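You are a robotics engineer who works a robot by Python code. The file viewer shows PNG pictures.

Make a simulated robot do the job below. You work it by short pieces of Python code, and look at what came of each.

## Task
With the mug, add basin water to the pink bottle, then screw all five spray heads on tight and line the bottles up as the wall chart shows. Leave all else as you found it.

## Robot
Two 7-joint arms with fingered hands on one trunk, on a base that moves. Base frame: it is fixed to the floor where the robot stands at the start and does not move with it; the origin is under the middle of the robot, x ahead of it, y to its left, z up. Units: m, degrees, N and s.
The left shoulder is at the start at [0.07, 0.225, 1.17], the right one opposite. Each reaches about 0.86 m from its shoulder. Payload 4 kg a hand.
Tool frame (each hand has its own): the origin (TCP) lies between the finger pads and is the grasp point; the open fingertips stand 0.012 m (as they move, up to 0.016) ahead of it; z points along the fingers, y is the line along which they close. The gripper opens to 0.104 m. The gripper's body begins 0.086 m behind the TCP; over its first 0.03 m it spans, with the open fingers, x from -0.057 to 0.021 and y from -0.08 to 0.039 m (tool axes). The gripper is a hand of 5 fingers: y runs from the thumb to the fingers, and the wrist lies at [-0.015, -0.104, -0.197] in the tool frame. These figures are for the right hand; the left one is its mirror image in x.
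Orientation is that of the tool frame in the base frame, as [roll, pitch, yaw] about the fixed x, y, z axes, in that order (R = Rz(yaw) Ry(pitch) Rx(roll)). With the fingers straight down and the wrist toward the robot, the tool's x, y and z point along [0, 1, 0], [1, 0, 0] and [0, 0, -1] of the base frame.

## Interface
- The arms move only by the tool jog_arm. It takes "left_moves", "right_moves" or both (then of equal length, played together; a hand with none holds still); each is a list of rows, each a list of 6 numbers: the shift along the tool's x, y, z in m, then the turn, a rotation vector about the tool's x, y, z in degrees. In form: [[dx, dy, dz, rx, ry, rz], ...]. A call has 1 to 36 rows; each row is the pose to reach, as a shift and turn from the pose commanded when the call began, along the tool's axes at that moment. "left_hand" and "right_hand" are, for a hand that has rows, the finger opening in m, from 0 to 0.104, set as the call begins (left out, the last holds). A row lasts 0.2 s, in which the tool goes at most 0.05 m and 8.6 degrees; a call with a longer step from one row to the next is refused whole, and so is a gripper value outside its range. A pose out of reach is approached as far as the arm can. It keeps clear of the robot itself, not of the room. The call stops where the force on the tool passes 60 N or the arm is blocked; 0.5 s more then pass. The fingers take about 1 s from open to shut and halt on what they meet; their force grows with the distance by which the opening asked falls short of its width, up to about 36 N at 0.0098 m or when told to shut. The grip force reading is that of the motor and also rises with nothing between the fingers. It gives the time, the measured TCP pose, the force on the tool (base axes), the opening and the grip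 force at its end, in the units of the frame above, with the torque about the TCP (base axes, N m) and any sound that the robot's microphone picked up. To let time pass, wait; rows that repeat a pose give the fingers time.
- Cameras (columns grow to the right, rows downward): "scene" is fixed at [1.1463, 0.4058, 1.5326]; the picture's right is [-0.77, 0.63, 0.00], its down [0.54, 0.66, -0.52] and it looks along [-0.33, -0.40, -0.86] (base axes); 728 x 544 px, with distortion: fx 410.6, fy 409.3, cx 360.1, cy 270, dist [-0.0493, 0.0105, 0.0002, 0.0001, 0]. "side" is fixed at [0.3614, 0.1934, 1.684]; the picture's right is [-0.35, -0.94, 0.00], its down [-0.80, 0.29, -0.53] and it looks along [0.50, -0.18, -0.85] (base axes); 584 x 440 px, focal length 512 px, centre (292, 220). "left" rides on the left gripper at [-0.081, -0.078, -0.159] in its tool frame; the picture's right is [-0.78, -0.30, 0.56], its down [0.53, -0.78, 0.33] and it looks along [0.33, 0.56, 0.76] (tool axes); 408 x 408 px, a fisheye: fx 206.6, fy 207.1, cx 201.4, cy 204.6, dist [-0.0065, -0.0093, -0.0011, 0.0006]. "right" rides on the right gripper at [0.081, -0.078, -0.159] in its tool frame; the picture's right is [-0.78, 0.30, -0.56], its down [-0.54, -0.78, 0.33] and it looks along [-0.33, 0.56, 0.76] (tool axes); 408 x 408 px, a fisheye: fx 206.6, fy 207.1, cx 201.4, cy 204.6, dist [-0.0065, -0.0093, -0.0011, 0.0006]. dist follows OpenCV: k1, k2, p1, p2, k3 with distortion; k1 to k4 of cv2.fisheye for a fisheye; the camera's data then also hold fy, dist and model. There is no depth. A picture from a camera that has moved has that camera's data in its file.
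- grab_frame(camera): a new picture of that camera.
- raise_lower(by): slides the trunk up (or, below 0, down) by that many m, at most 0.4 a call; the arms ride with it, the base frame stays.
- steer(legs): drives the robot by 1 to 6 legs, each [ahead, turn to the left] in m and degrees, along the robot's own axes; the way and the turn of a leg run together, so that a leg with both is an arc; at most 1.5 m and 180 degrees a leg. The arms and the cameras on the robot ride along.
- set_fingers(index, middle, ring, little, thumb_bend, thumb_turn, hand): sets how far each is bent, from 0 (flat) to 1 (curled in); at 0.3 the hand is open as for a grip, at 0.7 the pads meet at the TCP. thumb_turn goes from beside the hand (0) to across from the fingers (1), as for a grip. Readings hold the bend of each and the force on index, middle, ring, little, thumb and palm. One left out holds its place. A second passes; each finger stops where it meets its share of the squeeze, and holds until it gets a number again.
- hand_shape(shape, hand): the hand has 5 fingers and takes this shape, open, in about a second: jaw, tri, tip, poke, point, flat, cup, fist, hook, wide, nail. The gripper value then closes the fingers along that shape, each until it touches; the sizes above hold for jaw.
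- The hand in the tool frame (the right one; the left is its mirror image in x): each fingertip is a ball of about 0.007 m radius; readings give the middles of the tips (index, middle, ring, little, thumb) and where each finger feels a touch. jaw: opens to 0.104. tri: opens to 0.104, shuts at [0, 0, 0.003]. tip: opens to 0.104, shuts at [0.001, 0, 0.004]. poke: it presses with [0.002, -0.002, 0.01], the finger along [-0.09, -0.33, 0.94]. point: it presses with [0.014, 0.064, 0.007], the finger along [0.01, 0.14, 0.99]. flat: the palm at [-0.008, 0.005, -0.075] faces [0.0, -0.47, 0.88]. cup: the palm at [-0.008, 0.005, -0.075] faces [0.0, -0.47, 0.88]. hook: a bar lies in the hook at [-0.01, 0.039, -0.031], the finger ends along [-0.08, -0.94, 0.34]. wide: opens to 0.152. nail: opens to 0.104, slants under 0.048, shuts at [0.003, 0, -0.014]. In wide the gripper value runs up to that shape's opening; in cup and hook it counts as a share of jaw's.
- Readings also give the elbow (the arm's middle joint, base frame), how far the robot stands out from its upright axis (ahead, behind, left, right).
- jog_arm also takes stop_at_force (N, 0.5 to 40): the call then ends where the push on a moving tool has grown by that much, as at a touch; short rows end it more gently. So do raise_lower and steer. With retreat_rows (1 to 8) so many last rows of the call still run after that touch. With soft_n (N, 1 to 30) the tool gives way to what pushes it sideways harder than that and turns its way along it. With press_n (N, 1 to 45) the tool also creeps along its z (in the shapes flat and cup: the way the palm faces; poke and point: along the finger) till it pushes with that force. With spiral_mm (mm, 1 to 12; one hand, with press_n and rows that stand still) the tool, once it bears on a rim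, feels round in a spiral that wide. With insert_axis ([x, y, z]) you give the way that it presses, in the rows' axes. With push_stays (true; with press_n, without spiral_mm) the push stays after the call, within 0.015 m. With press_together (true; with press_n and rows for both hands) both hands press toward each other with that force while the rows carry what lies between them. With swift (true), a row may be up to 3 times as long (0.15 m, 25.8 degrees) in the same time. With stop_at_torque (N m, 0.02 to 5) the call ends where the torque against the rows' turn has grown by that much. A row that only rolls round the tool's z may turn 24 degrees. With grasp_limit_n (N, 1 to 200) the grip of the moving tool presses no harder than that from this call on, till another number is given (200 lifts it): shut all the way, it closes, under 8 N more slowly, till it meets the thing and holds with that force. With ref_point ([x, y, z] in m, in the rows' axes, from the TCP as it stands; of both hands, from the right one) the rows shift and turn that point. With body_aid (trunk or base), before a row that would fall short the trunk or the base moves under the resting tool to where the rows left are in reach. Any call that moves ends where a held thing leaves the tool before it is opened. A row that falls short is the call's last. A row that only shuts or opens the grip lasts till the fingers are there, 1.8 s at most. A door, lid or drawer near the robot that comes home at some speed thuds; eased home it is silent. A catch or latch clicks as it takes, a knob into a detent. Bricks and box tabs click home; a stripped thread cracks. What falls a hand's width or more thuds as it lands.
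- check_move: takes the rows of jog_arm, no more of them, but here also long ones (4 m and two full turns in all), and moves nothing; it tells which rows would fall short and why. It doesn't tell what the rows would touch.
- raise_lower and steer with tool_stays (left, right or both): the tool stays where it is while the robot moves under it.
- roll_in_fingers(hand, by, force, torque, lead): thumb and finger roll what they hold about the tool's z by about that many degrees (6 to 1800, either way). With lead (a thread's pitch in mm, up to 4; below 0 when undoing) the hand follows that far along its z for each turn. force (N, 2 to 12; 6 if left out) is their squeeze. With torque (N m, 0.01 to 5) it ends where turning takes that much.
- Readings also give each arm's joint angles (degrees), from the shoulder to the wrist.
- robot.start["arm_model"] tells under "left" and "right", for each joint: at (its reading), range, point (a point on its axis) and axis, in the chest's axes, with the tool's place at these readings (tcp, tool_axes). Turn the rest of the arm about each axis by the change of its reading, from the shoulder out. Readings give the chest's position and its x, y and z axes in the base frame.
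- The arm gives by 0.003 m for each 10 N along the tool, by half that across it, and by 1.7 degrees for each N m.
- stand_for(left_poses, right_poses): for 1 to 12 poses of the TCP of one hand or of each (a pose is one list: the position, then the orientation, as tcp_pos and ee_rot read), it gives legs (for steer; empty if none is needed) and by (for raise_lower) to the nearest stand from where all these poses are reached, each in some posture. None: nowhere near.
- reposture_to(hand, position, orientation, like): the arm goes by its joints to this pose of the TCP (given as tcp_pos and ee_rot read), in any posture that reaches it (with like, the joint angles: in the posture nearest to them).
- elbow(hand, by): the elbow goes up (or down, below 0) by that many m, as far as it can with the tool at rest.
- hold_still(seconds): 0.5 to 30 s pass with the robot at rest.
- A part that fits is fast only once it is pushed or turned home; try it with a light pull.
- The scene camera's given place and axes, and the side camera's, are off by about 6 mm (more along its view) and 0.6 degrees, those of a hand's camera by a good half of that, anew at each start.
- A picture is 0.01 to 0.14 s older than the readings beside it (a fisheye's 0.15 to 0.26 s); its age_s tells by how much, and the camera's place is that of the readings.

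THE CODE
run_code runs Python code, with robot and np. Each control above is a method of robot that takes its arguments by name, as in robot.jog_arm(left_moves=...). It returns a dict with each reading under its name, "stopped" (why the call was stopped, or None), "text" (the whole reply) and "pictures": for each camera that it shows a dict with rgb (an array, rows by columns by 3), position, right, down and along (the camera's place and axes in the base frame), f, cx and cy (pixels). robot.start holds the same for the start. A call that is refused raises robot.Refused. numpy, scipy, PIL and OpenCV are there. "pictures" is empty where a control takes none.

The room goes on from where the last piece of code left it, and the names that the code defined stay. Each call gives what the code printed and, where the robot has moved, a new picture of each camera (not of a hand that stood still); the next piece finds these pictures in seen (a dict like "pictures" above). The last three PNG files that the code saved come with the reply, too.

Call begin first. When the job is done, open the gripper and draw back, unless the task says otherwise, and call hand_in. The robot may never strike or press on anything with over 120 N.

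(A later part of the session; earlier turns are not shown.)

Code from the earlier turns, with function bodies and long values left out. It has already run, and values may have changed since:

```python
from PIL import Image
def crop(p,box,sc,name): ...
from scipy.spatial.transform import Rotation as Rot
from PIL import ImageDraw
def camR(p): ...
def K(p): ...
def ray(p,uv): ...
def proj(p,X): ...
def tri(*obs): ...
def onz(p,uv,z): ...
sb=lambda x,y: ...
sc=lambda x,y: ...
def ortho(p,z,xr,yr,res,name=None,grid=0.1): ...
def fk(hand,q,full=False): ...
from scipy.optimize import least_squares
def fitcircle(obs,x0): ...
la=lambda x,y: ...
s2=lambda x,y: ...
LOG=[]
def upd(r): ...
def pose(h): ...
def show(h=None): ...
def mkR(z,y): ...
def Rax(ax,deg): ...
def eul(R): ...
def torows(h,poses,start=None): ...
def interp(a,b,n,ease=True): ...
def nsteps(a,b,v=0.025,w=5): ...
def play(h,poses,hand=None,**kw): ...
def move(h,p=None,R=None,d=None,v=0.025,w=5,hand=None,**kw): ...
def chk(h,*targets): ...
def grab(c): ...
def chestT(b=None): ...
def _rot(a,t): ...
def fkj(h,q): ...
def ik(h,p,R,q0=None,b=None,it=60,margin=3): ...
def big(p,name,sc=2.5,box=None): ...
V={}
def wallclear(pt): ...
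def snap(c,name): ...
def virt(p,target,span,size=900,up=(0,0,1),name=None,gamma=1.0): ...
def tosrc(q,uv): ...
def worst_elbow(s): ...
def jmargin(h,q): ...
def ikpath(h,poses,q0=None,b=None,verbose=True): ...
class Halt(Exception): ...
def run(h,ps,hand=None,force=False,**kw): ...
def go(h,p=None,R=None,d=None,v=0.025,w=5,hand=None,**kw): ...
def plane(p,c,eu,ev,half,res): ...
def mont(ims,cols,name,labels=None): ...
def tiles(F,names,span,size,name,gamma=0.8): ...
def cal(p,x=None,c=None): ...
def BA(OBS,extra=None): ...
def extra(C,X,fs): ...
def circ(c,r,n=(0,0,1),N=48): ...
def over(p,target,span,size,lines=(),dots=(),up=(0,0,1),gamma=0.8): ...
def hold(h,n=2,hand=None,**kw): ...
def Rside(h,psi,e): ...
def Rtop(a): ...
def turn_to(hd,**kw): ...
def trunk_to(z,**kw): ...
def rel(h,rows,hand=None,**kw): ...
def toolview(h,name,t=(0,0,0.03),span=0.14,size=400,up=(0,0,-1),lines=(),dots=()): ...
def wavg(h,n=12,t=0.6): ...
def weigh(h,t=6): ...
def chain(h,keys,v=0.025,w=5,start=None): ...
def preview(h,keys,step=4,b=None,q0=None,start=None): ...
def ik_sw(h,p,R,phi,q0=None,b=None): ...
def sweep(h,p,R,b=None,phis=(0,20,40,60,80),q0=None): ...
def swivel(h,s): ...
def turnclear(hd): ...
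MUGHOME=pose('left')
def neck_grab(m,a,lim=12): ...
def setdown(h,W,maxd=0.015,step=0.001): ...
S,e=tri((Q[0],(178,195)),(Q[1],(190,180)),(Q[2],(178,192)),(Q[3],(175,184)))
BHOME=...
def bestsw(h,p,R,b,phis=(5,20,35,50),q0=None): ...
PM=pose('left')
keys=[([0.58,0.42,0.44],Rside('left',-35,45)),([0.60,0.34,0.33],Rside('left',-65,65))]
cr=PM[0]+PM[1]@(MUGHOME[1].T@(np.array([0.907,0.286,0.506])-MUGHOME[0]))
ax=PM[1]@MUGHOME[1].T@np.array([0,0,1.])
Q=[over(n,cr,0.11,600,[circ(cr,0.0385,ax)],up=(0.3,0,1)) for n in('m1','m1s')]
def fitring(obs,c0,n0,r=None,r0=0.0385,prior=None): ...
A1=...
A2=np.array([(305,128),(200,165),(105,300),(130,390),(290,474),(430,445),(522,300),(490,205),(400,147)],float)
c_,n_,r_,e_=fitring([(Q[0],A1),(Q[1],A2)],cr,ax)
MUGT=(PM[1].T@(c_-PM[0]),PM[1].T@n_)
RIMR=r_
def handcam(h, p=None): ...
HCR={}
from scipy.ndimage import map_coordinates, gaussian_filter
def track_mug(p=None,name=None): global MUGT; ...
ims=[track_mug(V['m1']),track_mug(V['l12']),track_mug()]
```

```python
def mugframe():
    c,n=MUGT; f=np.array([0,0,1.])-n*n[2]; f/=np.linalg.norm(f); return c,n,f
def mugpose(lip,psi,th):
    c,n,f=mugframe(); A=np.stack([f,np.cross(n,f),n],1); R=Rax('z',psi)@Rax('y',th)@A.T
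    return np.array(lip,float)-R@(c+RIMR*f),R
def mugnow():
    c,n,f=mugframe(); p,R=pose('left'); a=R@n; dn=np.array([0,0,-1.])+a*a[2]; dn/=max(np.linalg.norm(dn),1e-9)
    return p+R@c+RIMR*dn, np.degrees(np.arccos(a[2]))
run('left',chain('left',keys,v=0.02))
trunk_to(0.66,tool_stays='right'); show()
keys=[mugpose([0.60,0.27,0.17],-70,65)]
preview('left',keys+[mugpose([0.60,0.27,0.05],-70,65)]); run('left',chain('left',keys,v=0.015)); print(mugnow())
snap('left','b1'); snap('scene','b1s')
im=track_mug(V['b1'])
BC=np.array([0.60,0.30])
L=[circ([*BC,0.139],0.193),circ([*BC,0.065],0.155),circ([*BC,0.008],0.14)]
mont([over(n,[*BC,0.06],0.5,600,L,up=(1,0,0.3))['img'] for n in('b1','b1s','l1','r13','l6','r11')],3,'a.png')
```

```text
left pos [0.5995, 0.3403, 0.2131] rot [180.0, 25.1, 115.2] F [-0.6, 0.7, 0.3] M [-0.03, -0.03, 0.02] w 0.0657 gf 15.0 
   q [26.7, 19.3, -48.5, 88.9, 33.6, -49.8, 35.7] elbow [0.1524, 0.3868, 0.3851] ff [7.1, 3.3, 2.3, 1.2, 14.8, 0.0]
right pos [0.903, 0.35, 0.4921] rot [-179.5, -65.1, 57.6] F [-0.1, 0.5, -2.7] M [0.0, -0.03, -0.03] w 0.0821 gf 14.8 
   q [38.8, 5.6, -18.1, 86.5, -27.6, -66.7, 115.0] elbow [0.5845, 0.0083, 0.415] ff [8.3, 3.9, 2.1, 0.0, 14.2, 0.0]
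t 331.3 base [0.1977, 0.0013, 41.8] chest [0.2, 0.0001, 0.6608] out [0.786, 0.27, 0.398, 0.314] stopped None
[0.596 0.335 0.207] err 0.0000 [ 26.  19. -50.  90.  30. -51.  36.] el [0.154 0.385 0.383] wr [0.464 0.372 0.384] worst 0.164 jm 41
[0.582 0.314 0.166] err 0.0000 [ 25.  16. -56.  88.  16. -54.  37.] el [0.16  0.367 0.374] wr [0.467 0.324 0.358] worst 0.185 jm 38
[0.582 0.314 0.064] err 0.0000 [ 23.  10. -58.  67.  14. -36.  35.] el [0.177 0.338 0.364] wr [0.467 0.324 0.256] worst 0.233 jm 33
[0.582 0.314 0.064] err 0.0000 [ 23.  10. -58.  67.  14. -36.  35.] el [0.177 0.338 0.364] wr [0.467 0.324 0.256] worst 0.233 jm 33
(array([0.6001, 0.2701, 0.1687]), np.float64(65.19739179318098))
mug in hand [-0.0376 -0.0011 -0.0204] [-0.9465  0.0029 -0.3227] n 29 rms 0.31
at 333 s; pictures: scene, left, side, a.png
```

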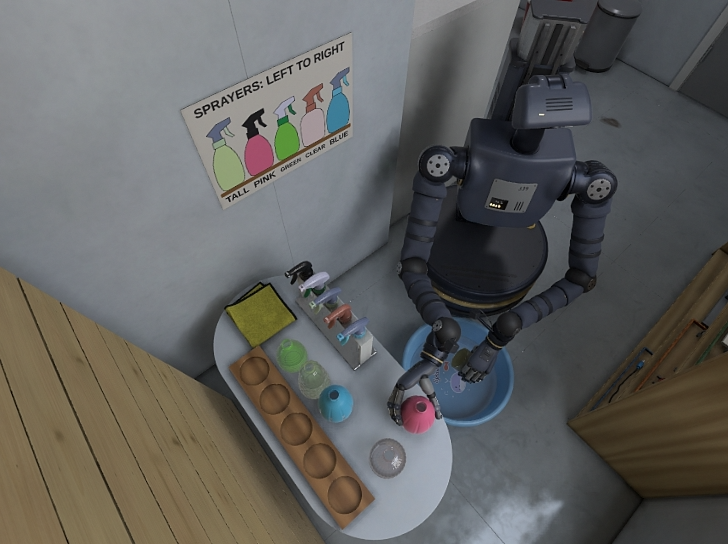

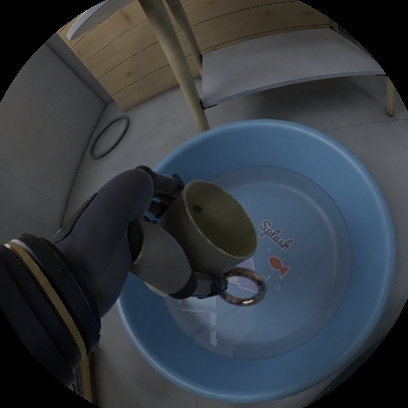

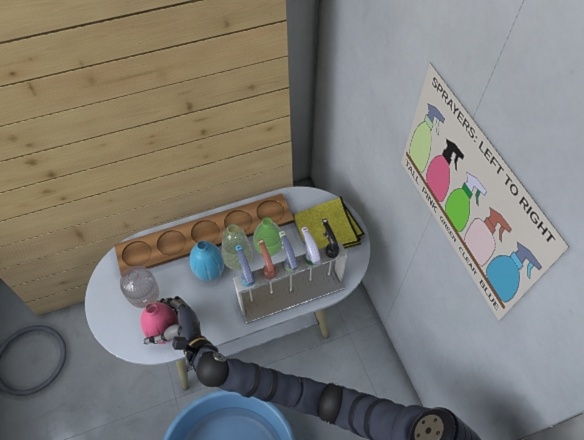

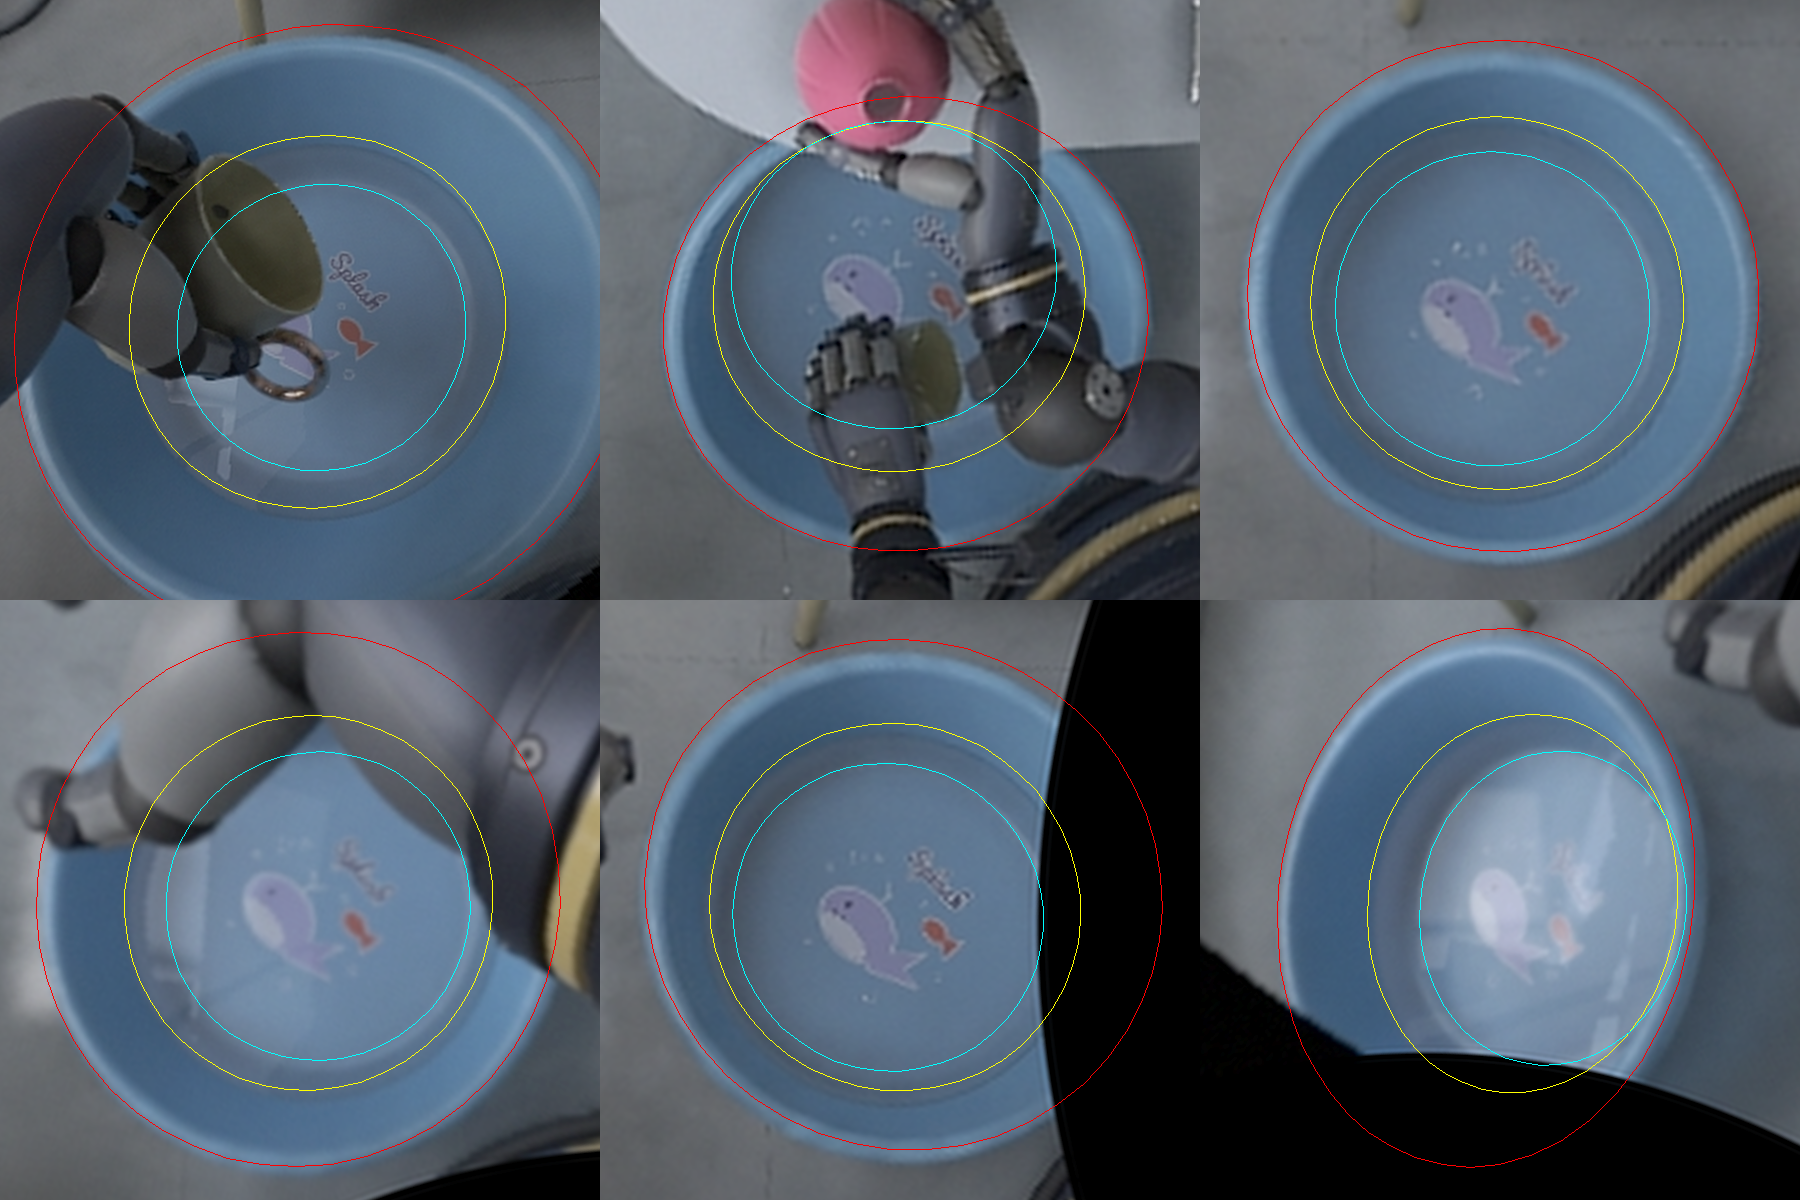

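```python
Qb={n:over(n,[*BC,0.06],0.5,600,up=(1,0,0.3)) for n in('b1','l1','r13','l6','r11')}
print(fitcircle([(Qb['b1'],[(325,143),(507,320),(312,519),(450,195),(460,455)]),(Qb['l1'],[(295,127),(112,315),(485,312),(298,502)]),(Qb['l6'],[(290,132),(113,315),(295,506)]),(Qb['r13'],[(127,315),(305,505),(493,310)]),(Qb['r11'],[(330,127),(178,320)])],[.6,.3,.06,.155]))
def track_mug(p=None,name=None):
    global MUGT
    pc=handcam('left',p); c,n=MUGT
    for it in range(3):
        q=virt(pc,c,0.11,600,up=n,gamma=0.6); im0=q['rgb'].astype(float); g=gaussian_filter(im0[...,0],2); C=proj(q,circ(c,RIMR,n,60)); pts=[]
        for k in range(60):
            t=C[k+1]-C[k-1 if k else 59]; nn=np.array([-t[1],t[0]])/np.linalg.norm(t); ss=np.arange(-22,23)*(1 if it==0 else .5)
            sm=lambda o:map_coordinates(g,[C[k,1]+(ss+o)*nn[1],C[k,0]+(ss+o)*nn[0]],order=1)
            rid=np.minimum(sm(0)-sm(9),sm(0)-sm(-9)); j=np.argmax(rid)
            if rid[j]>4: pts.append(C[k]+ss[j]*nn)
        c,n,_,e=fitring([(q,np.array(pts))],c,n,r=RIMR)
    MUGT=(c,n); print('mug in hand',c,n,'n',len(pts),'rms %.2f'%e)
    im=Image.fromarray(q['rgb']); d=ImageDraw.Draw(im); d.line([tuple(x) for x in proj(q,circ(c,RIMR,n))],fill=(255,0,0))
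    for x in pts: d.ellipse([x[0]-1,x[1]-1,x[0]+1,x[1]+1],fill=(0,0,255))
    return np.array(im)
MUGT=(np.array([-0.0345,0.0021,-0.0161]),np.array([-0.9631,0.0073,-0.269]))
ims=[track_mug(V['m1']),track_mug()]
mont(ims,2,'a.png')
```

```text
(array([0.5923, 0.2978, 0.0533, 0.1577]), np.float64(0.005536476122284167))
mug in hand [-0.0344  0.0023 -0.0158] [-0.9632  0.0054 -0.2686] n 50 rms 0.28
mug in hand [-0.035   0.001  -0.0174] [-0.9553  0.0072 -0.2956] n 41 rms 0.50
at 333 s; pictures: a.png
```

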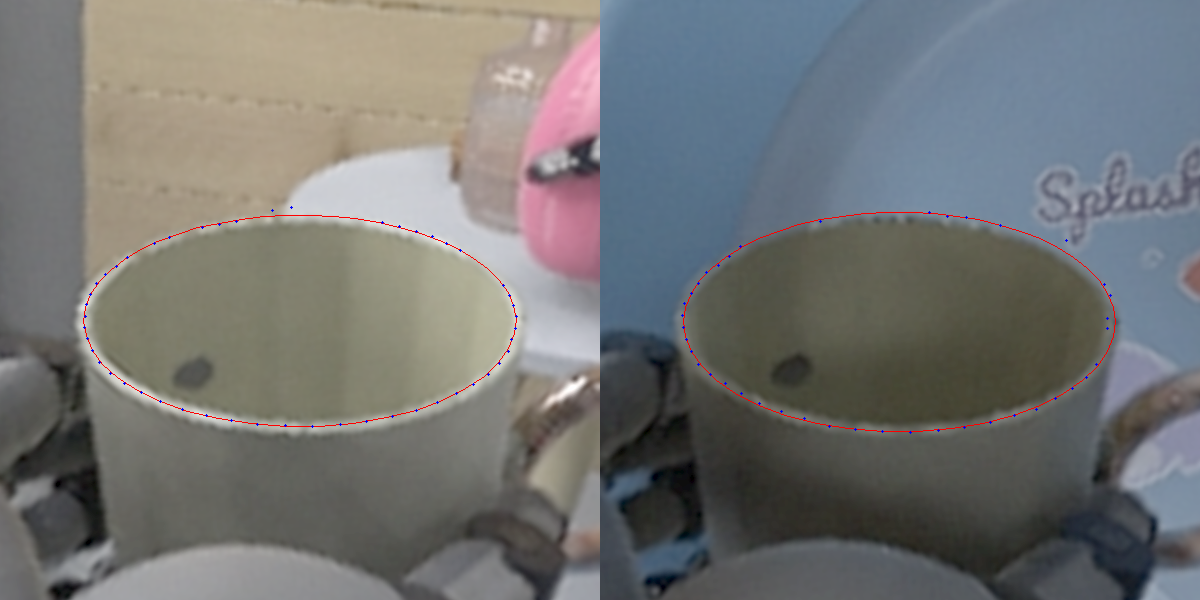

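```python
n_=np.array([-0.961,0.006,-0.277]); MUGT=(np.array([-0.0345,0.002,-0.0163]),n_/np.linalg.norm(n_))
WM0=weigh('left',10); print('empty mug',WM0)
LX,LY,PS=0.615,0.262,-70
run('left',chain('left',[mugpose([LX,LY,0.075],PS,78)],v=0.012))
r=run('left',chain('left',[mugpose([LX,LY,0.041],PS,78)],v=0.004),stop_at_force=2.0); print(mugnow()); show('left')
print(weigh('left',3))
big(snap('left','b2'),'a.png',2.5)
```

```text
empty mug [-0.05  0.02 -0.87]
(array([0.6156, 0.2613, 0.0422]), np.float64(78.0204593352597))
left pos [0.5991, 0.3018, 0.0664] rot [179.9, -4.1, 109.5] F [0.6, 0.2, -0.1] M [-0.01, 0.01, -0.05] w 0.0657 gf 14.8 
   q [23.9, 2.9, -60.5, 63.6, -5.4, -46.2, 42.4] elbow [0.2078, 0.3081, 0.3623] ff [6.7, 3.9, 2.6, 1.5, 15.2, 0.0]
t 346.8 base [0.1977, 0.0013, 41.8] chest [0.2001, -0.0, 0.6607] out [0.786, 0.27, 0.308, 0.314] stopped None
[ 0.05 -0.14 -0.59]
at 350 s; pictures: scene, left, side, a.png
```

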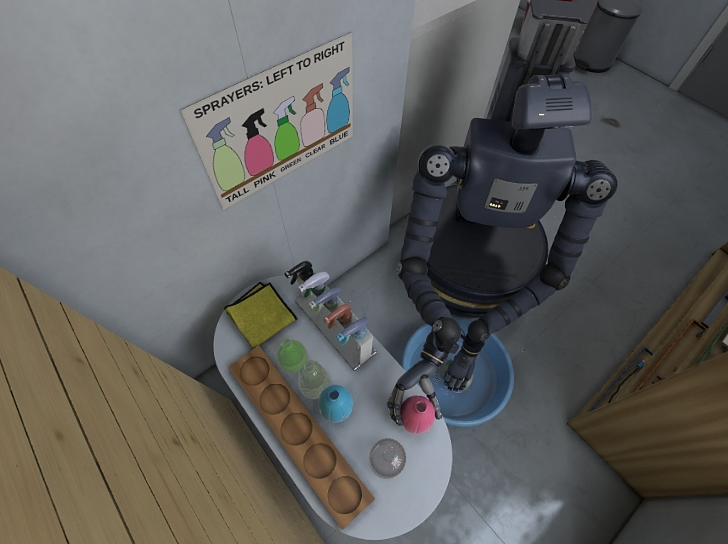

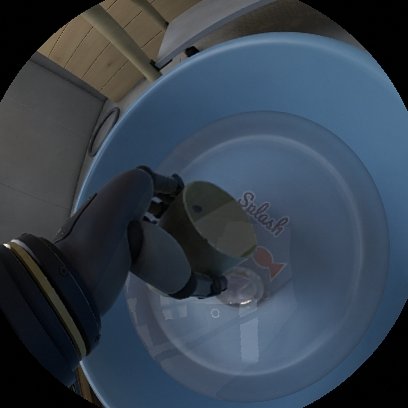

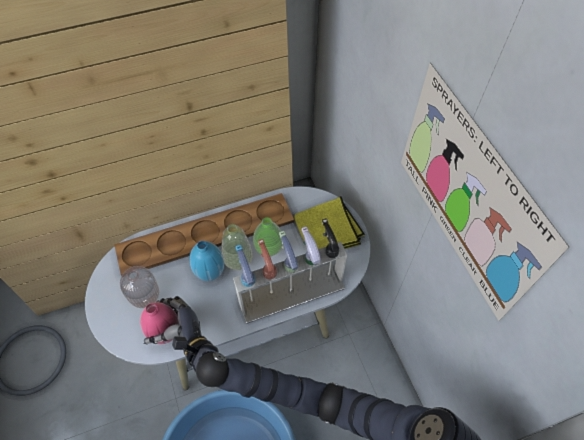

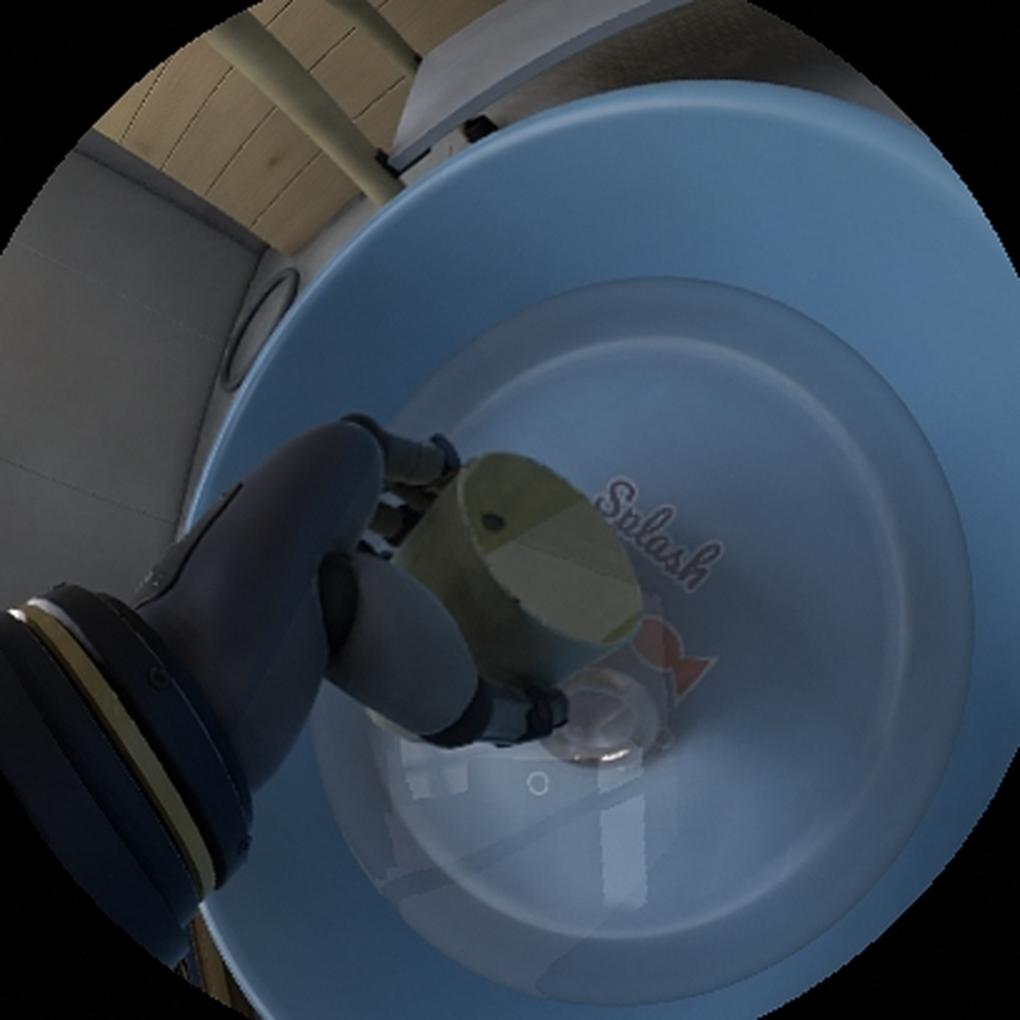

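```python
def scoop_up():
    ps=[]
    for th in np.arange(75,44,-3.0):
        zl=max(0.041,0.011+0.097*np.cos(np.radians(th))+0.003*np.sin(np.radians(th))); ps.append(mugpose([LX,LY,zl],PS,th))
    ps+=chain('left',[mugpose([LX,LY,0.17],PS,42)],v=0.01,start=ps[-1])
    run('left',ps)
scoop_up(); print(mugnow()); w=weigh('left',15); print(w,'ml',(WM0[2]-w[2])/9.81*1000); show('left')
im=track_mug(); Image.fromarray(im).save('a.png')
```

```text
off by 0.0048 m 0.5 deg
(array([0.6143, 0.262 , 0.1656]), np.float64(41.724548825752734))
[-0.06  0.03 -1.84] ml 98.87869520897044
left pos [0.5952, 0.3074, 0.1593] rot [-179.8, 32.2, 110.0] F [0.5, 0.2, -2.8] M [-0.03, 0.01, 0.05] w 0.0658 gf 15.1 
   q [31.0, 21.4, -62.2, 78.4, 50.2, -32.2, 29.8] elbow [0.1578, 0.4046, 0.399] ff [7.9, 4.3, 2.3, 0.7, 16.0, 0.0]
t 369.4 base [0.1977, 0.0013, 41.8] chest [0.2001, 0.0002, 0.6609] out [0.786, 0.27, 0.409, 0.314] stopped None
mug in hand [-0.0334  0.0028 -0.0169] [-0.9572  0.0083 -0.2894] n 40 rms 0.15
at 369 s; pictures: scene, right, left, side, a.png
```

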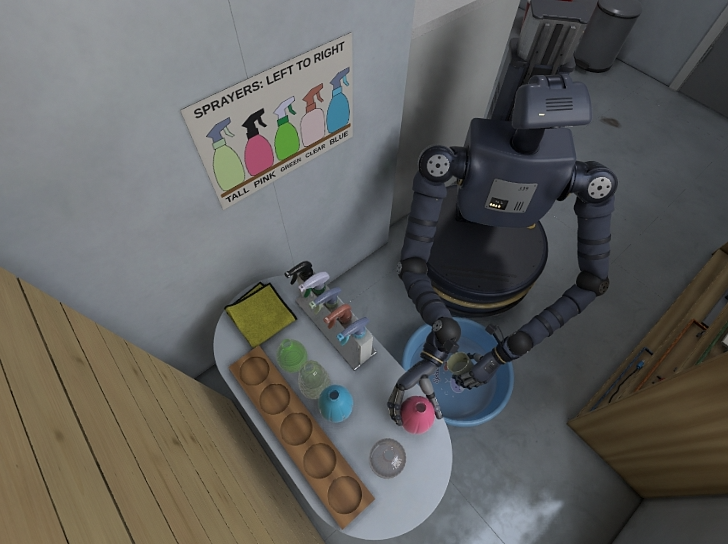

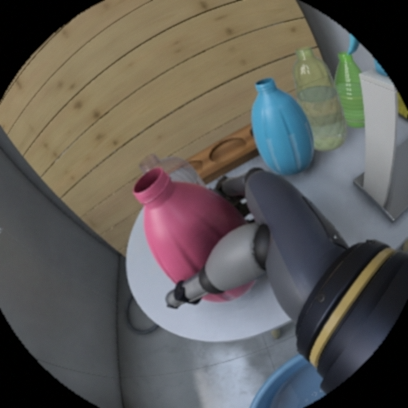

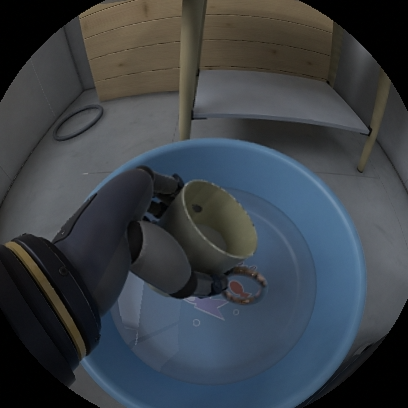

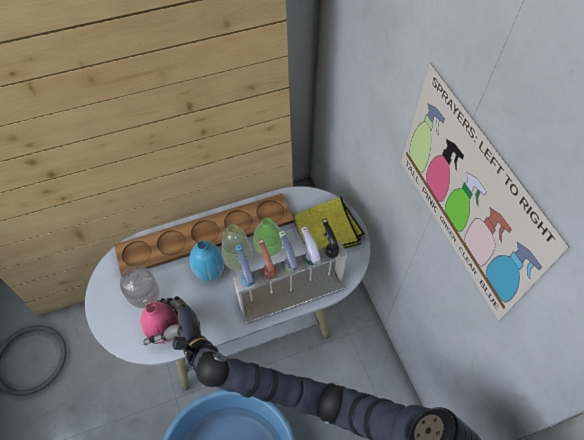

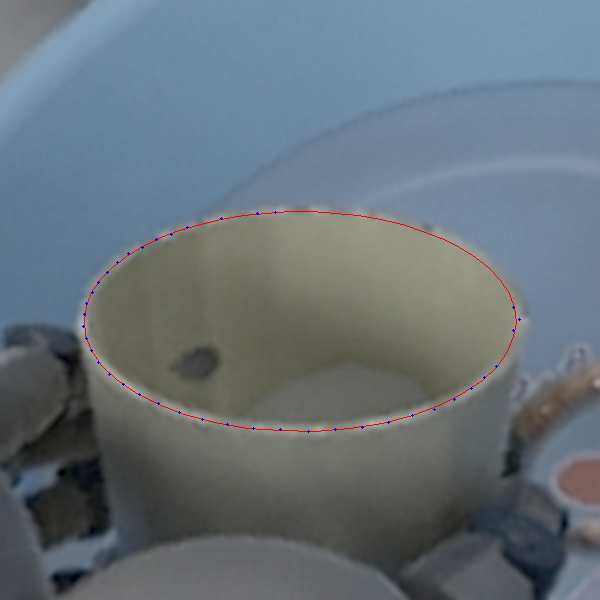

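```python
run('left',chain('left',[mugpose([0.60,0.375,0.22],-75,42)],v=0.012))
trunk_to(0.78,tool_stays='right'); show()
keys=[([0.86,0.32,0.50],Rside('right',62,25)),([0.74,0.27,0.49],Rside('right',80,25)),([0.66,0.245,0.36],Rside('right',88,25))]
preview('right',keys); print(mugnow())
preview('left',[mugpose([0.62,0.385,0.46],-80,42),mugpose([0.65,0.27,0.46],-80,55),mugpose([0.65,0.27,0.45],-80,97)]);
```

```text
left pos [0.5868, 0.422, 0.3357] rot [179.9, 30.9, 104.4] F [0.7, 0.5, -1.3] M [-0.05, -0.03, -0.03] w 0.0658 gf 15.1 
   q [42.1, 29.3, -60.8, 72.7, 80.5, -39.3, 3.0] elbow [0.157, 0.461, 0.5677] ff [7.8, 4.2, 2.3, 0.7, 16.0, 0.0]
right pos [0.9006, 0.35, 0.4912] rot [-179.5, -65.1, 57.6] F [0.7, 0.1, -2.5] M [-0.01, -0.02, 0.0] w 0.0848 gf 14.6 
   q [31.2, 5.5, -19.8, 75.7, -36.7, -53.0, 128.7] elbow [0.5552, -0.0176, 0.5078] ff [9.1, 4.9, 2.5, 0.0, 16.4, 0.0]
t 374.5 base [0.1977, 0.0013, 41.8] chest [0.1983, 0.0009, 0.7793] out [0.785, 0.27, 0.452, 0.315] stopped None
[0.889 0.341 0.494] err 0.0000 [ 29.   7. -20.  80. -35. -54. 127.] el [ 0.551 -0.027  0.5  ] wr [0.704 0.235 0.564] worst 0.248 jm 29
[0.825 0.305 0.497] err 0.0000 [ 17.  13. -21.  99. -26. -55. 120.] el [ 0.53  -0.094  0.476] wr [0.657 0.175 0.567] worst 0.184 jm 36
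[0.74 0.27 0.49] err 0.0000 [  5.  22. -23. 116. -18. -51. 116.] el [ 0.512 -0.178  0.474] wr [0.605 0.106 0.56 ] worst 0.116 jm 28
[0.693 0.255 0.413] err 0.0000 [ -6.  21. -24. 111. -27. -36. 121.] el [ 0.464 -0.211  0.468] wr [0.572 0.08  0.483] worst 0.092 jm 33
[0.66  0.245 0.36 ] err 0.0000 [-12.  18. -23. 105. -36. -25. 125.] el [ 0.427 -0.22   0.465] wr [0.549 0.064 0.43 ] worst 0.082 jm 39
(array([0.6019, 0.3756, 0.3412]), np.float64(42.280384394110136))
[0.59  0.424 0.353] err 0.0000 [ 44.  30. -61.  74.  81. -41.   4.] el [0.159 0.466 0.573] wr [0.461 0.51  0.514] worst 0.144 jm 52
[0.609 0.432 0.454] err 0.0000 [ 53.  30. -59.  78.  84. -52.   7.] el [0.178 0.49  0.613] wr [0.486 0.528 0.615] worst 0.133 jm 53
[0.635 0.335 0.464] err 0.0000 [ 57.  24. -68.  91.  58. -55.  35.] el [0.219 0.478 0.617] wr [0.518 0.398 0.643] worst 0.150 jm 46
[0.64  0.313 0.472] err 0.0000 [ 62.  18. -74.  96.  43. -66.  44.] el [0.254 0.467 0.632] wr [0.531 0.33  0.666] worst 0.168 jm 41
[0.641 0.304 0.483] err 0.0000 [ 68.   9. -84.  96.  30. -83.  48.] el [0.307 0.443 0.658] wr [0.546 0.245 0.676] worst 0.205 jm 31
[0.642 0.302 0.487] err 0.0000 [ 70.   6. -87.  95.  27. -88.  48.] el [0.323 0.431 0.666] wr [0.55  0.219 0.673] worst 0.222 jm 26
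at 375 s; pictures: scene, left, side
```

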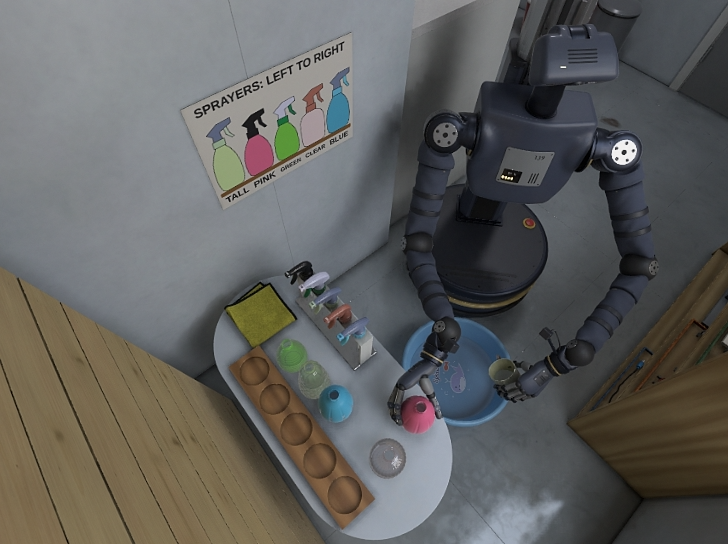

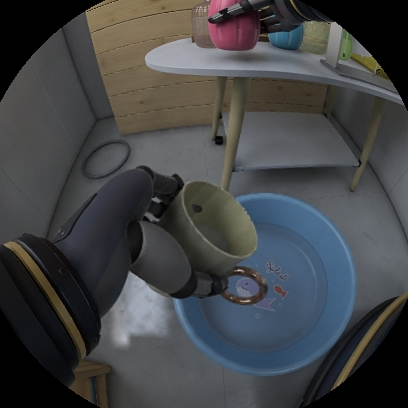

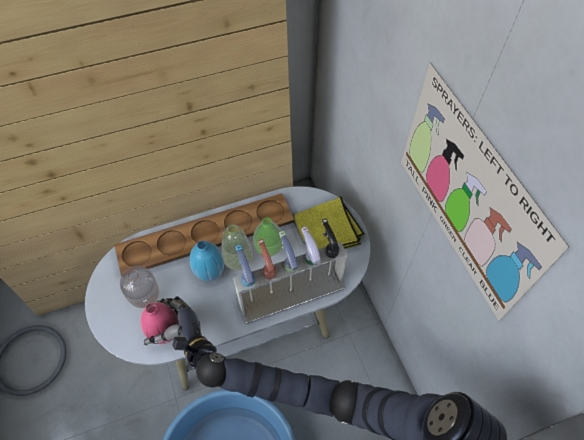

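```python
run('right',chain('right',[([0.86,0.33,0.50],Rside('right',62,25)),([0.76,0.30,0.49],Rside('right',75,25))],v=0.012,w=2))
upd(robot.elbow(hand='right',by=-0.012)); show('right')
keys=[([0.68,0.29,0.36],Rside('right',85,25))]
sol=preview('right',keys)
if min(wallclear(s['elbow']) for s in sol)>0.13:
    run('right',chain('right',keys,v=0.012,w=2)); show('right')
    snap('right','p1'); snap('left','p1l'); snap('scene','p1s'); snap('side','p1d')
    pp,RR=pose('right'); MT=BHOME[1].T@(np.array([S[0],S[1],0.5552])-BHOME[0]); m=pp+RR@MT
    Q=[over(n,m,0.06,400,[circ(m,0.0135),circ(m,0.0105)],up=(0.3,0,1)) for n in('p1','p1l','p1s')]
    mont([q['img'] for q in Q],3,'a.png'); print(m,MT)
```

```text
right pos [0.7617, 0.3004, 0.4901] rot [180.0, -64.7, 74.8] F [-0.7, 0.4, -2.8] M [0.05, -0.01, -0.02] w 0.0848 gf 15.0 
   q [10.5, 15.8, -24.6, 108.7, -23.8, -54.3, 117.7] elbow [0.5153, -0.132, 0.4674] ff [9.1, 4.6, 2.4, 0.1, 16.0, 0.0]
t 378.1 base [0.1977, 0.0013, 41.8] chest [0.1998, 0.0001, 0.7794] out [0.659, 0.27, 0.452, 0.376] stopped None
[0.754 0.299 0.478] err 0.0000 [  9.  16. -25. 108. -25. -52. 119.] el [ 0.507 -0.137  0.466] wr [0.607 0.146 0.548] worst 0.156 jm 35
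[0.699 0.292 0.391] err 0.0000 [ -1.  15. -27. 102. -35. -36. 126.] el [ 0.464 -0.169  0.458] wr [0.572 0.122 0.461] worst 0.134 jm 38
[0.68 0.29 0.36] err 0.0000 [ -3.  14. -26.  98. -40. -30. 129.] el [ 0.447 -0.174  0.456] wr [0.56  0.115 0.43 ] worst 0.130 jm 36
right pos [0.6814, 0.2903, 0.361] rot [179.9, -65.1, 85.2] F [0.7, 0.6, -2.3] M [0.0, -0.02, 0.0] w 0.0848 gf 15.1 
   q [-3.9, 12.8, -25.1, 98.0, -38.7, -28.9, 127.1] elbow [0.4407, -0.1718, 0.4553] ff [8.8, 4.7, 2.4, 0.0, 15.9, 0.0]
t 381.9 base [0.1977, 0.0013, 41.8] chest [0.1988, -0.0002, 0.7812] out [0.651, 0.27, 0.452, 0.359] stopped None
[0.6804 0.2822 0.4456] [ 0.0733 -0.0003 -0.043 ]
at 382 s; pictures: scene, right, side, a.png
```

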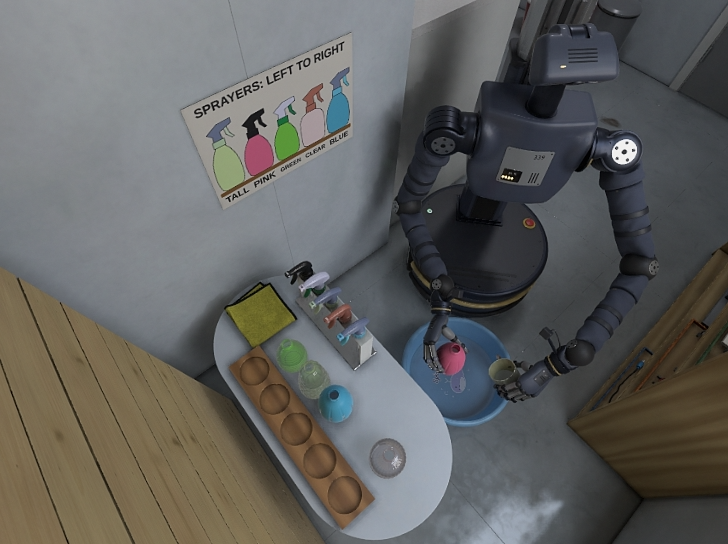

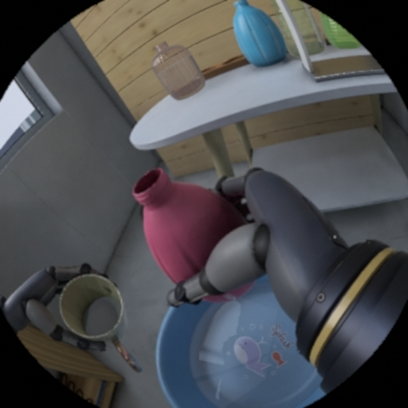

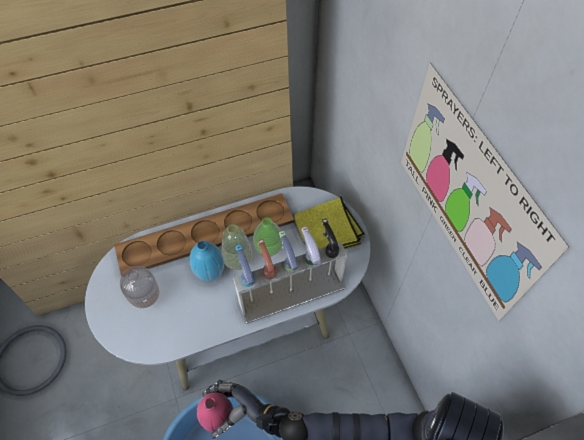

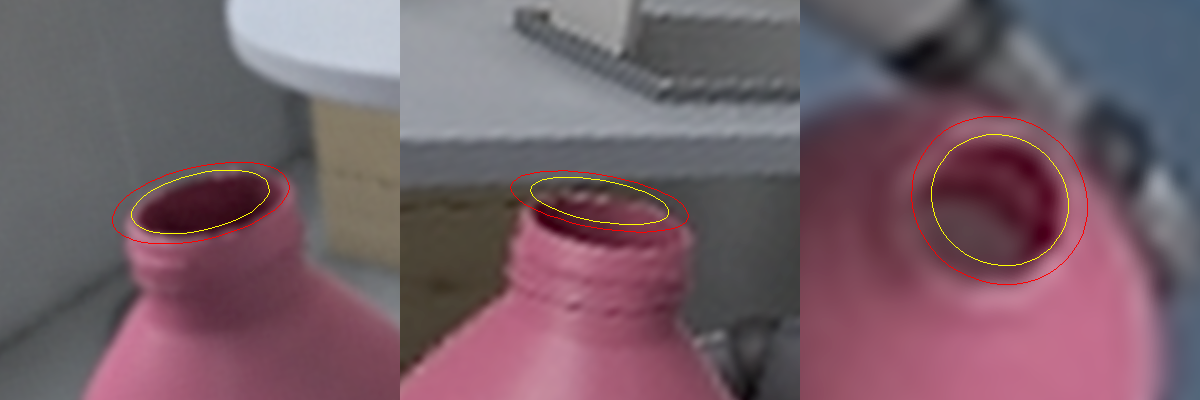

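```python
M,e=tri((Q[0],(208,203)),(Q[1],(206,217)),(Q[2],(195,205))); print(M,e)
WB0=weigh('right',10); print(WB0, 'mug',LOG[-1]['left_mean force'])
PSI=-75; ud=np.array([np.cos(np.radians(PSI)),np.sin(np.radians(PSI)),0])
keys=[mugpose([0.615,0.385,0.47],PSI,42),mugpose(M-0.02*ud+[0,0,0.035],PSI,52)]
preview('left',keys+[mugpose(M+[0,0,0.012],PSI,62),mugpose(M+[0,0,0.01],PSI,97)])
run('left',chain('left',keys,v=0.01,w=2)); show('left')
def pourview(tag,span=0.11,size=600):
    a=snap('right',tag+'r'); b=snap('left',tag+'l'); c,n=MUGT; p,R=pose('left'); lip,th=mugnow()
    L=[circ(M,0.0105),circ(p+R@c,RIMR,R@n),np.array([lip,lip-[0,0,0.03]])]
    Q=[over(tag+k,M+[0,0,0.01],span,size,L,[M,lip],gamma=0.65) for k in 'rl']
    return Q
ims=[track_mug()]
Q=pourview('p2'); mont([q['img'] for q in Q]+ims,3,'a.png'); print(mugnow())
```

```text
[0.6806 0.2815 0.4439] [0.0011, 0.0013, 0.0006]
[-0.01  0.02 -2.4 ] mug [-0.05, -0.05, -1.77]
[0.588 0.423 0.351] err 0.0000 [ 43.  30. -61.  74.  80. -41.   5.] el [0.156 0.464 0.573] wr [0.458 0.508 0.513] worst 0.145 jm 52
[0.598 0.43  0.449] err 0.0000 [ 51.  33. -59.  83.  78. -49.  16.] el [0.158 0.49  0.61 ] wr [0.468 0.515 0.61 ] worst 0.130 jm 56
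[0.638 0.379 0.475] err 0.0000 [ 57.  27. -64.  87.  64. -53.  32.] el [0.205 0.484 0.621] wr [0.512 0.446 0.647] worst 0.143 jm 49
[0.666 0.327 0.467] err 0.0000 [ 61.  17. -72.  88.  45. -62.  45.] el [0.261 0.459 0.629] wr [0.551 0.352 0.657] worst 0.174 jm 39
[0.668 0.318 0.481] err 0.0000 [ 67.   8. -80.  89.  33. -78.  49.] el [0.309 0.439 0.657] wr [0.572 0.275 0.678] worst 0.207 jm 31
[0.67  0.312 0.49 ] err 0.0000 [ 71.   1. -86.  86.  28. -87.  48.] el [0.341 0.414 0.675] wr [0.586 0.223 0.677] worst 0.239 jm 24
left pos [0.6587, 0.3496, 0.4812] rot [179.7, 21.5, 104.4] F [-0.5, 0.1, -2.2] M [-0.03, -0.03, -0.03] w 0.0658 gf 15.2 
   q [57.9, 21.1, -65.2, 87.7, 56.0, -57.2, 38.0] elbow [0.2336, 0.4708, 0.6198] ff [8.0, 4.3, 2.3, 0.5, 16.0, 0.1]
t 397.1 base [0.1977, 0.0013, 41.8] chest [0.1988, -0.0002, 0.7815] out [0.654, 0.27, 0.404, 0.358] stopped None
mug in hand [-0.0344  0.0025 -0.0186] [-0.9513 -0.0189 -0.3076] n 44 rms 0.50
(array([0.6728, 0.3017, 0.4811]), np.float64(50.5961213124271))
at 397 s; pictures: scene, left, side, a.png
```

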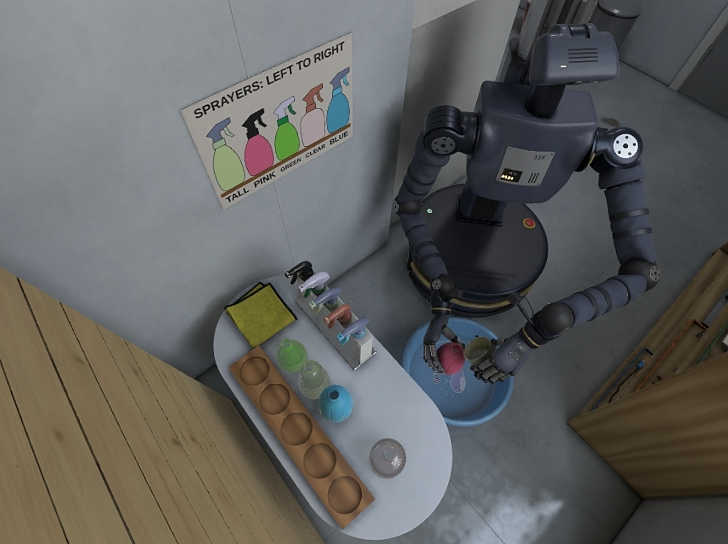

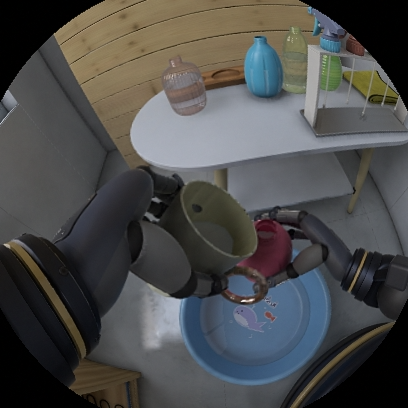

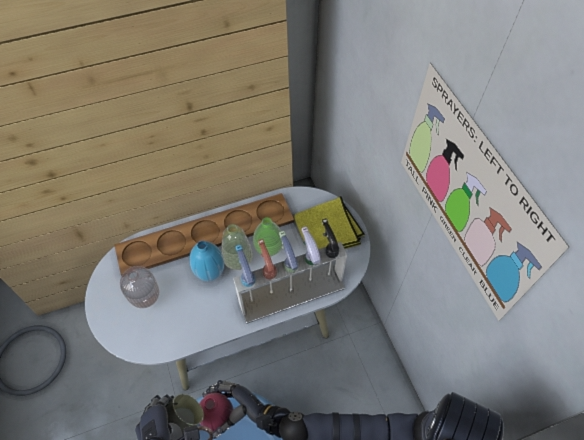

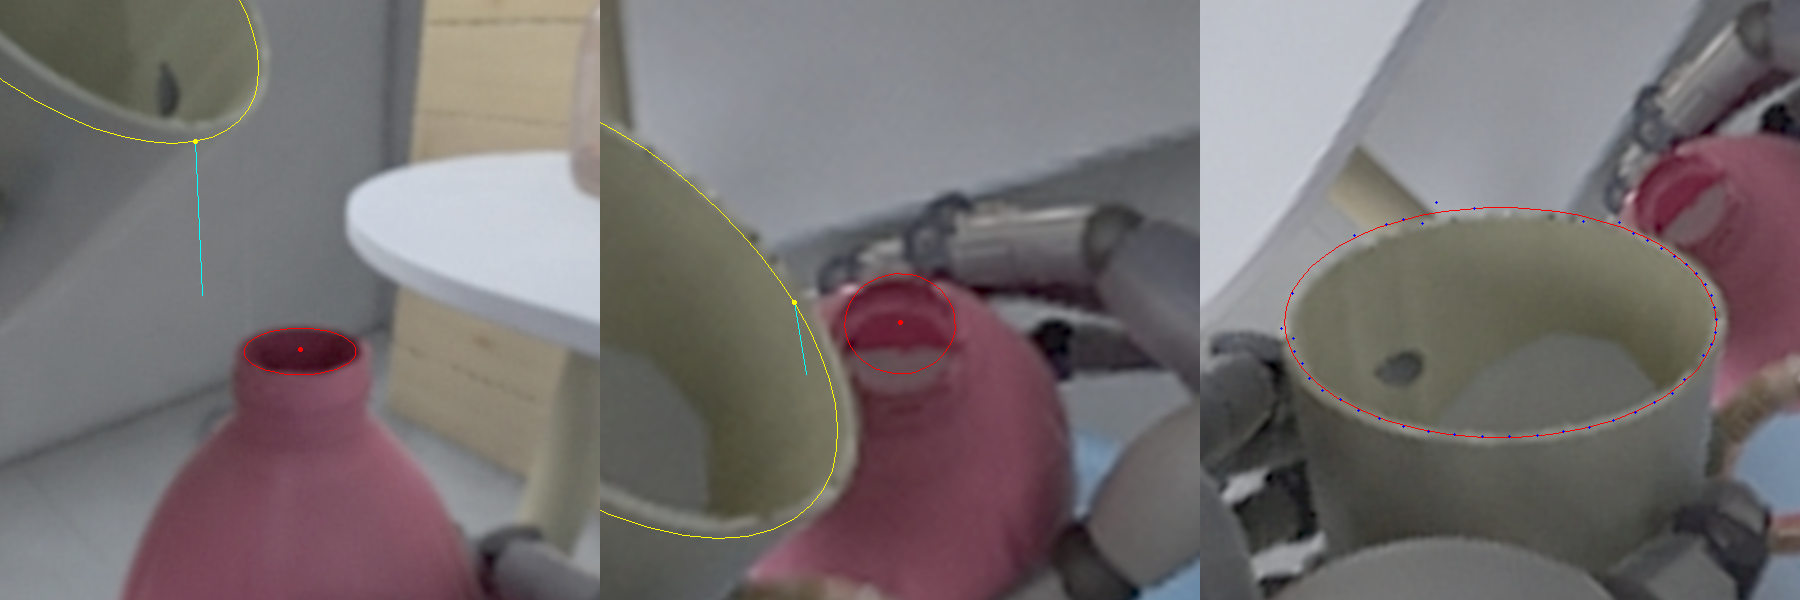

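```python
p,R=pose('left'); cw=p+R@MUGT[0]
Q=[over('p2'+k,(cw+M)/2+[0,0,0.005],0.135,900,gamma=0.6) for k in 'rl']
mont([q['img'] for q in Q],2,'a.png')
```

```text
at 397 s; pictures: a.png
```

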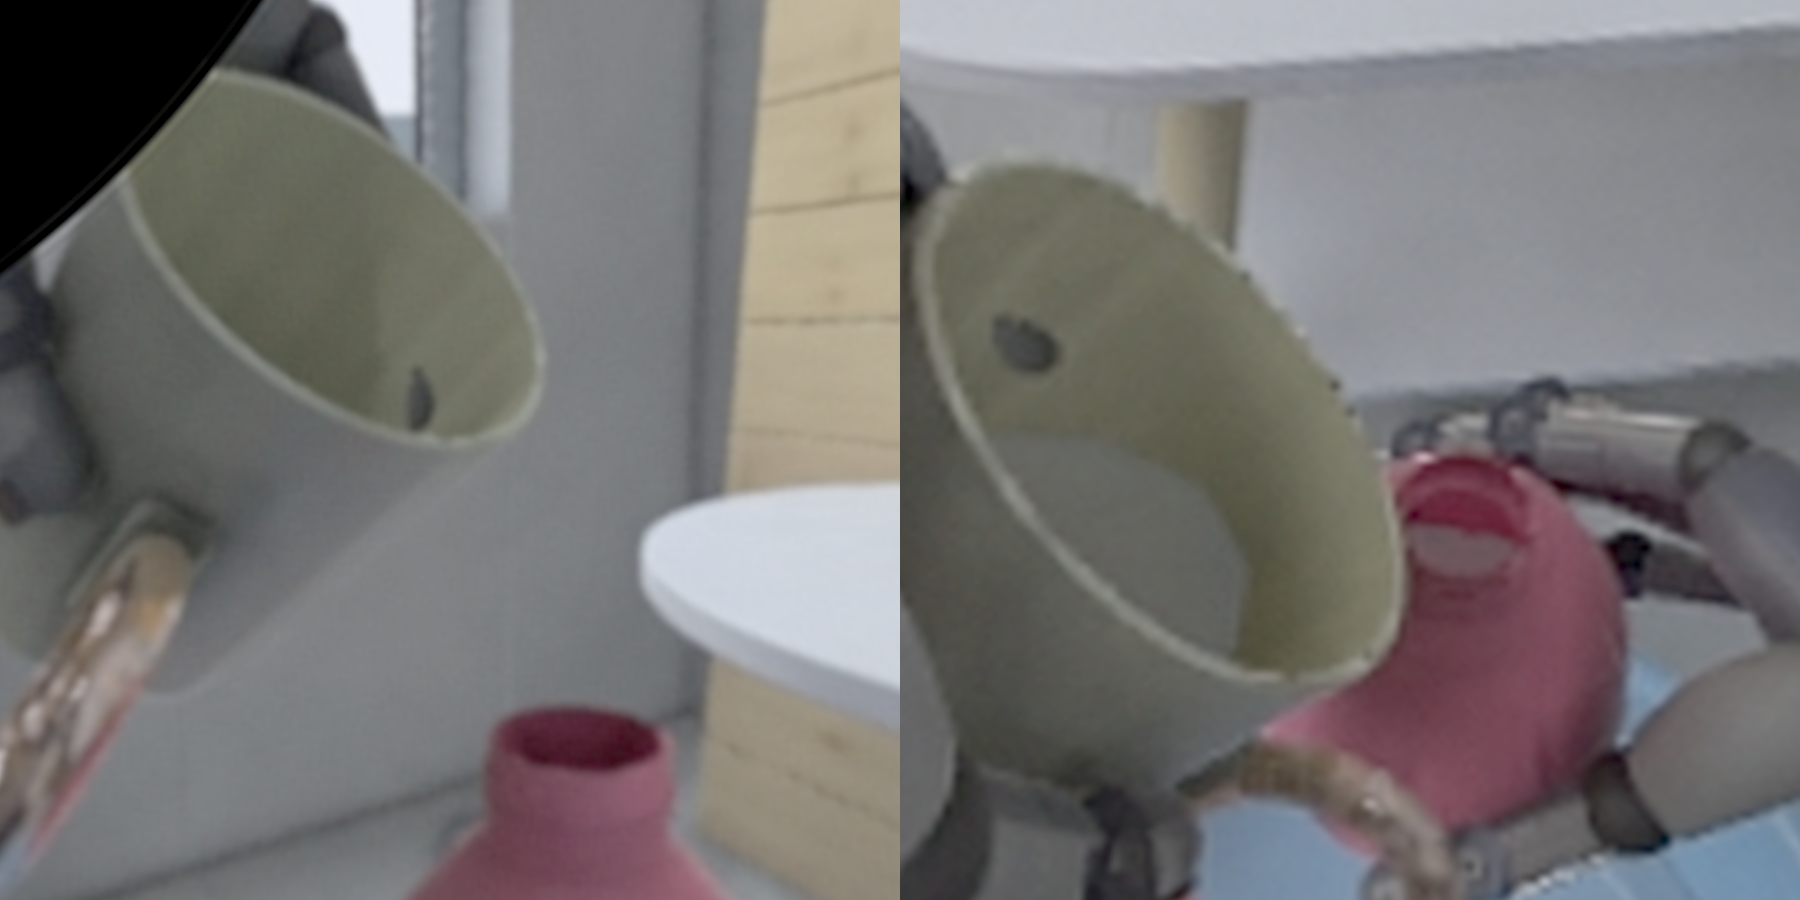

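```python
A1=np.array([(125,188),(160,262),(215,330),(300,396),(380,434),(440,442),(500,430),(533,395),(540,355),(515,288),(450,200),(370,130),(290,89),(225,75)],float)
A2=np.array([(926,270),(935,215),(975,175),(1030,161),(1100,175),(1170,215),(1245,280),(1300,340),(1350,415),(1385,500),(1399,580),(1385,640),(1350,668),(1290,678),(1220,670),(1140,622),(1060,550),(985,450),(945,375)],float)-[900,0]
c_,n_,r_,e_=fitring([(Q[0],A1),(Q[1],A2)],cw,R@MUGT[1]); print(c_,n_,r_,e_)
M2,e=tri((Q[0],(580,738)),(Q[1],(1464-900,517))); print(M2,e,M)
print(R.T@(c_-p),R.T@n_,MUGT)
MUGT=(R.T@(c_-p),R.T@n_); RIMR=r_; M=M2; print(mugnow())
```

```text
[0.6668 0.3242 0.5138] [ 0.2148 -0.7409  0.6364] 0.03837360294894582 0.8931589715895152
[0.6798 0.2819 0.4432] [0.0015, 0.0015] [0.6806 0.2815 0.4439]
[-0.0367  0.0016 -0.0206] [-0.9506  0.0254 -0.3094] (array([-0.0344,  0.0025, -0.0186]), array([-0.9513, -0.0189, -0.3076]))
(array([0.6736, 0.3008, 0.4842]), np.float64(50.47833376494631))
at 397 s; pictures: none, as the robot has not moved
```

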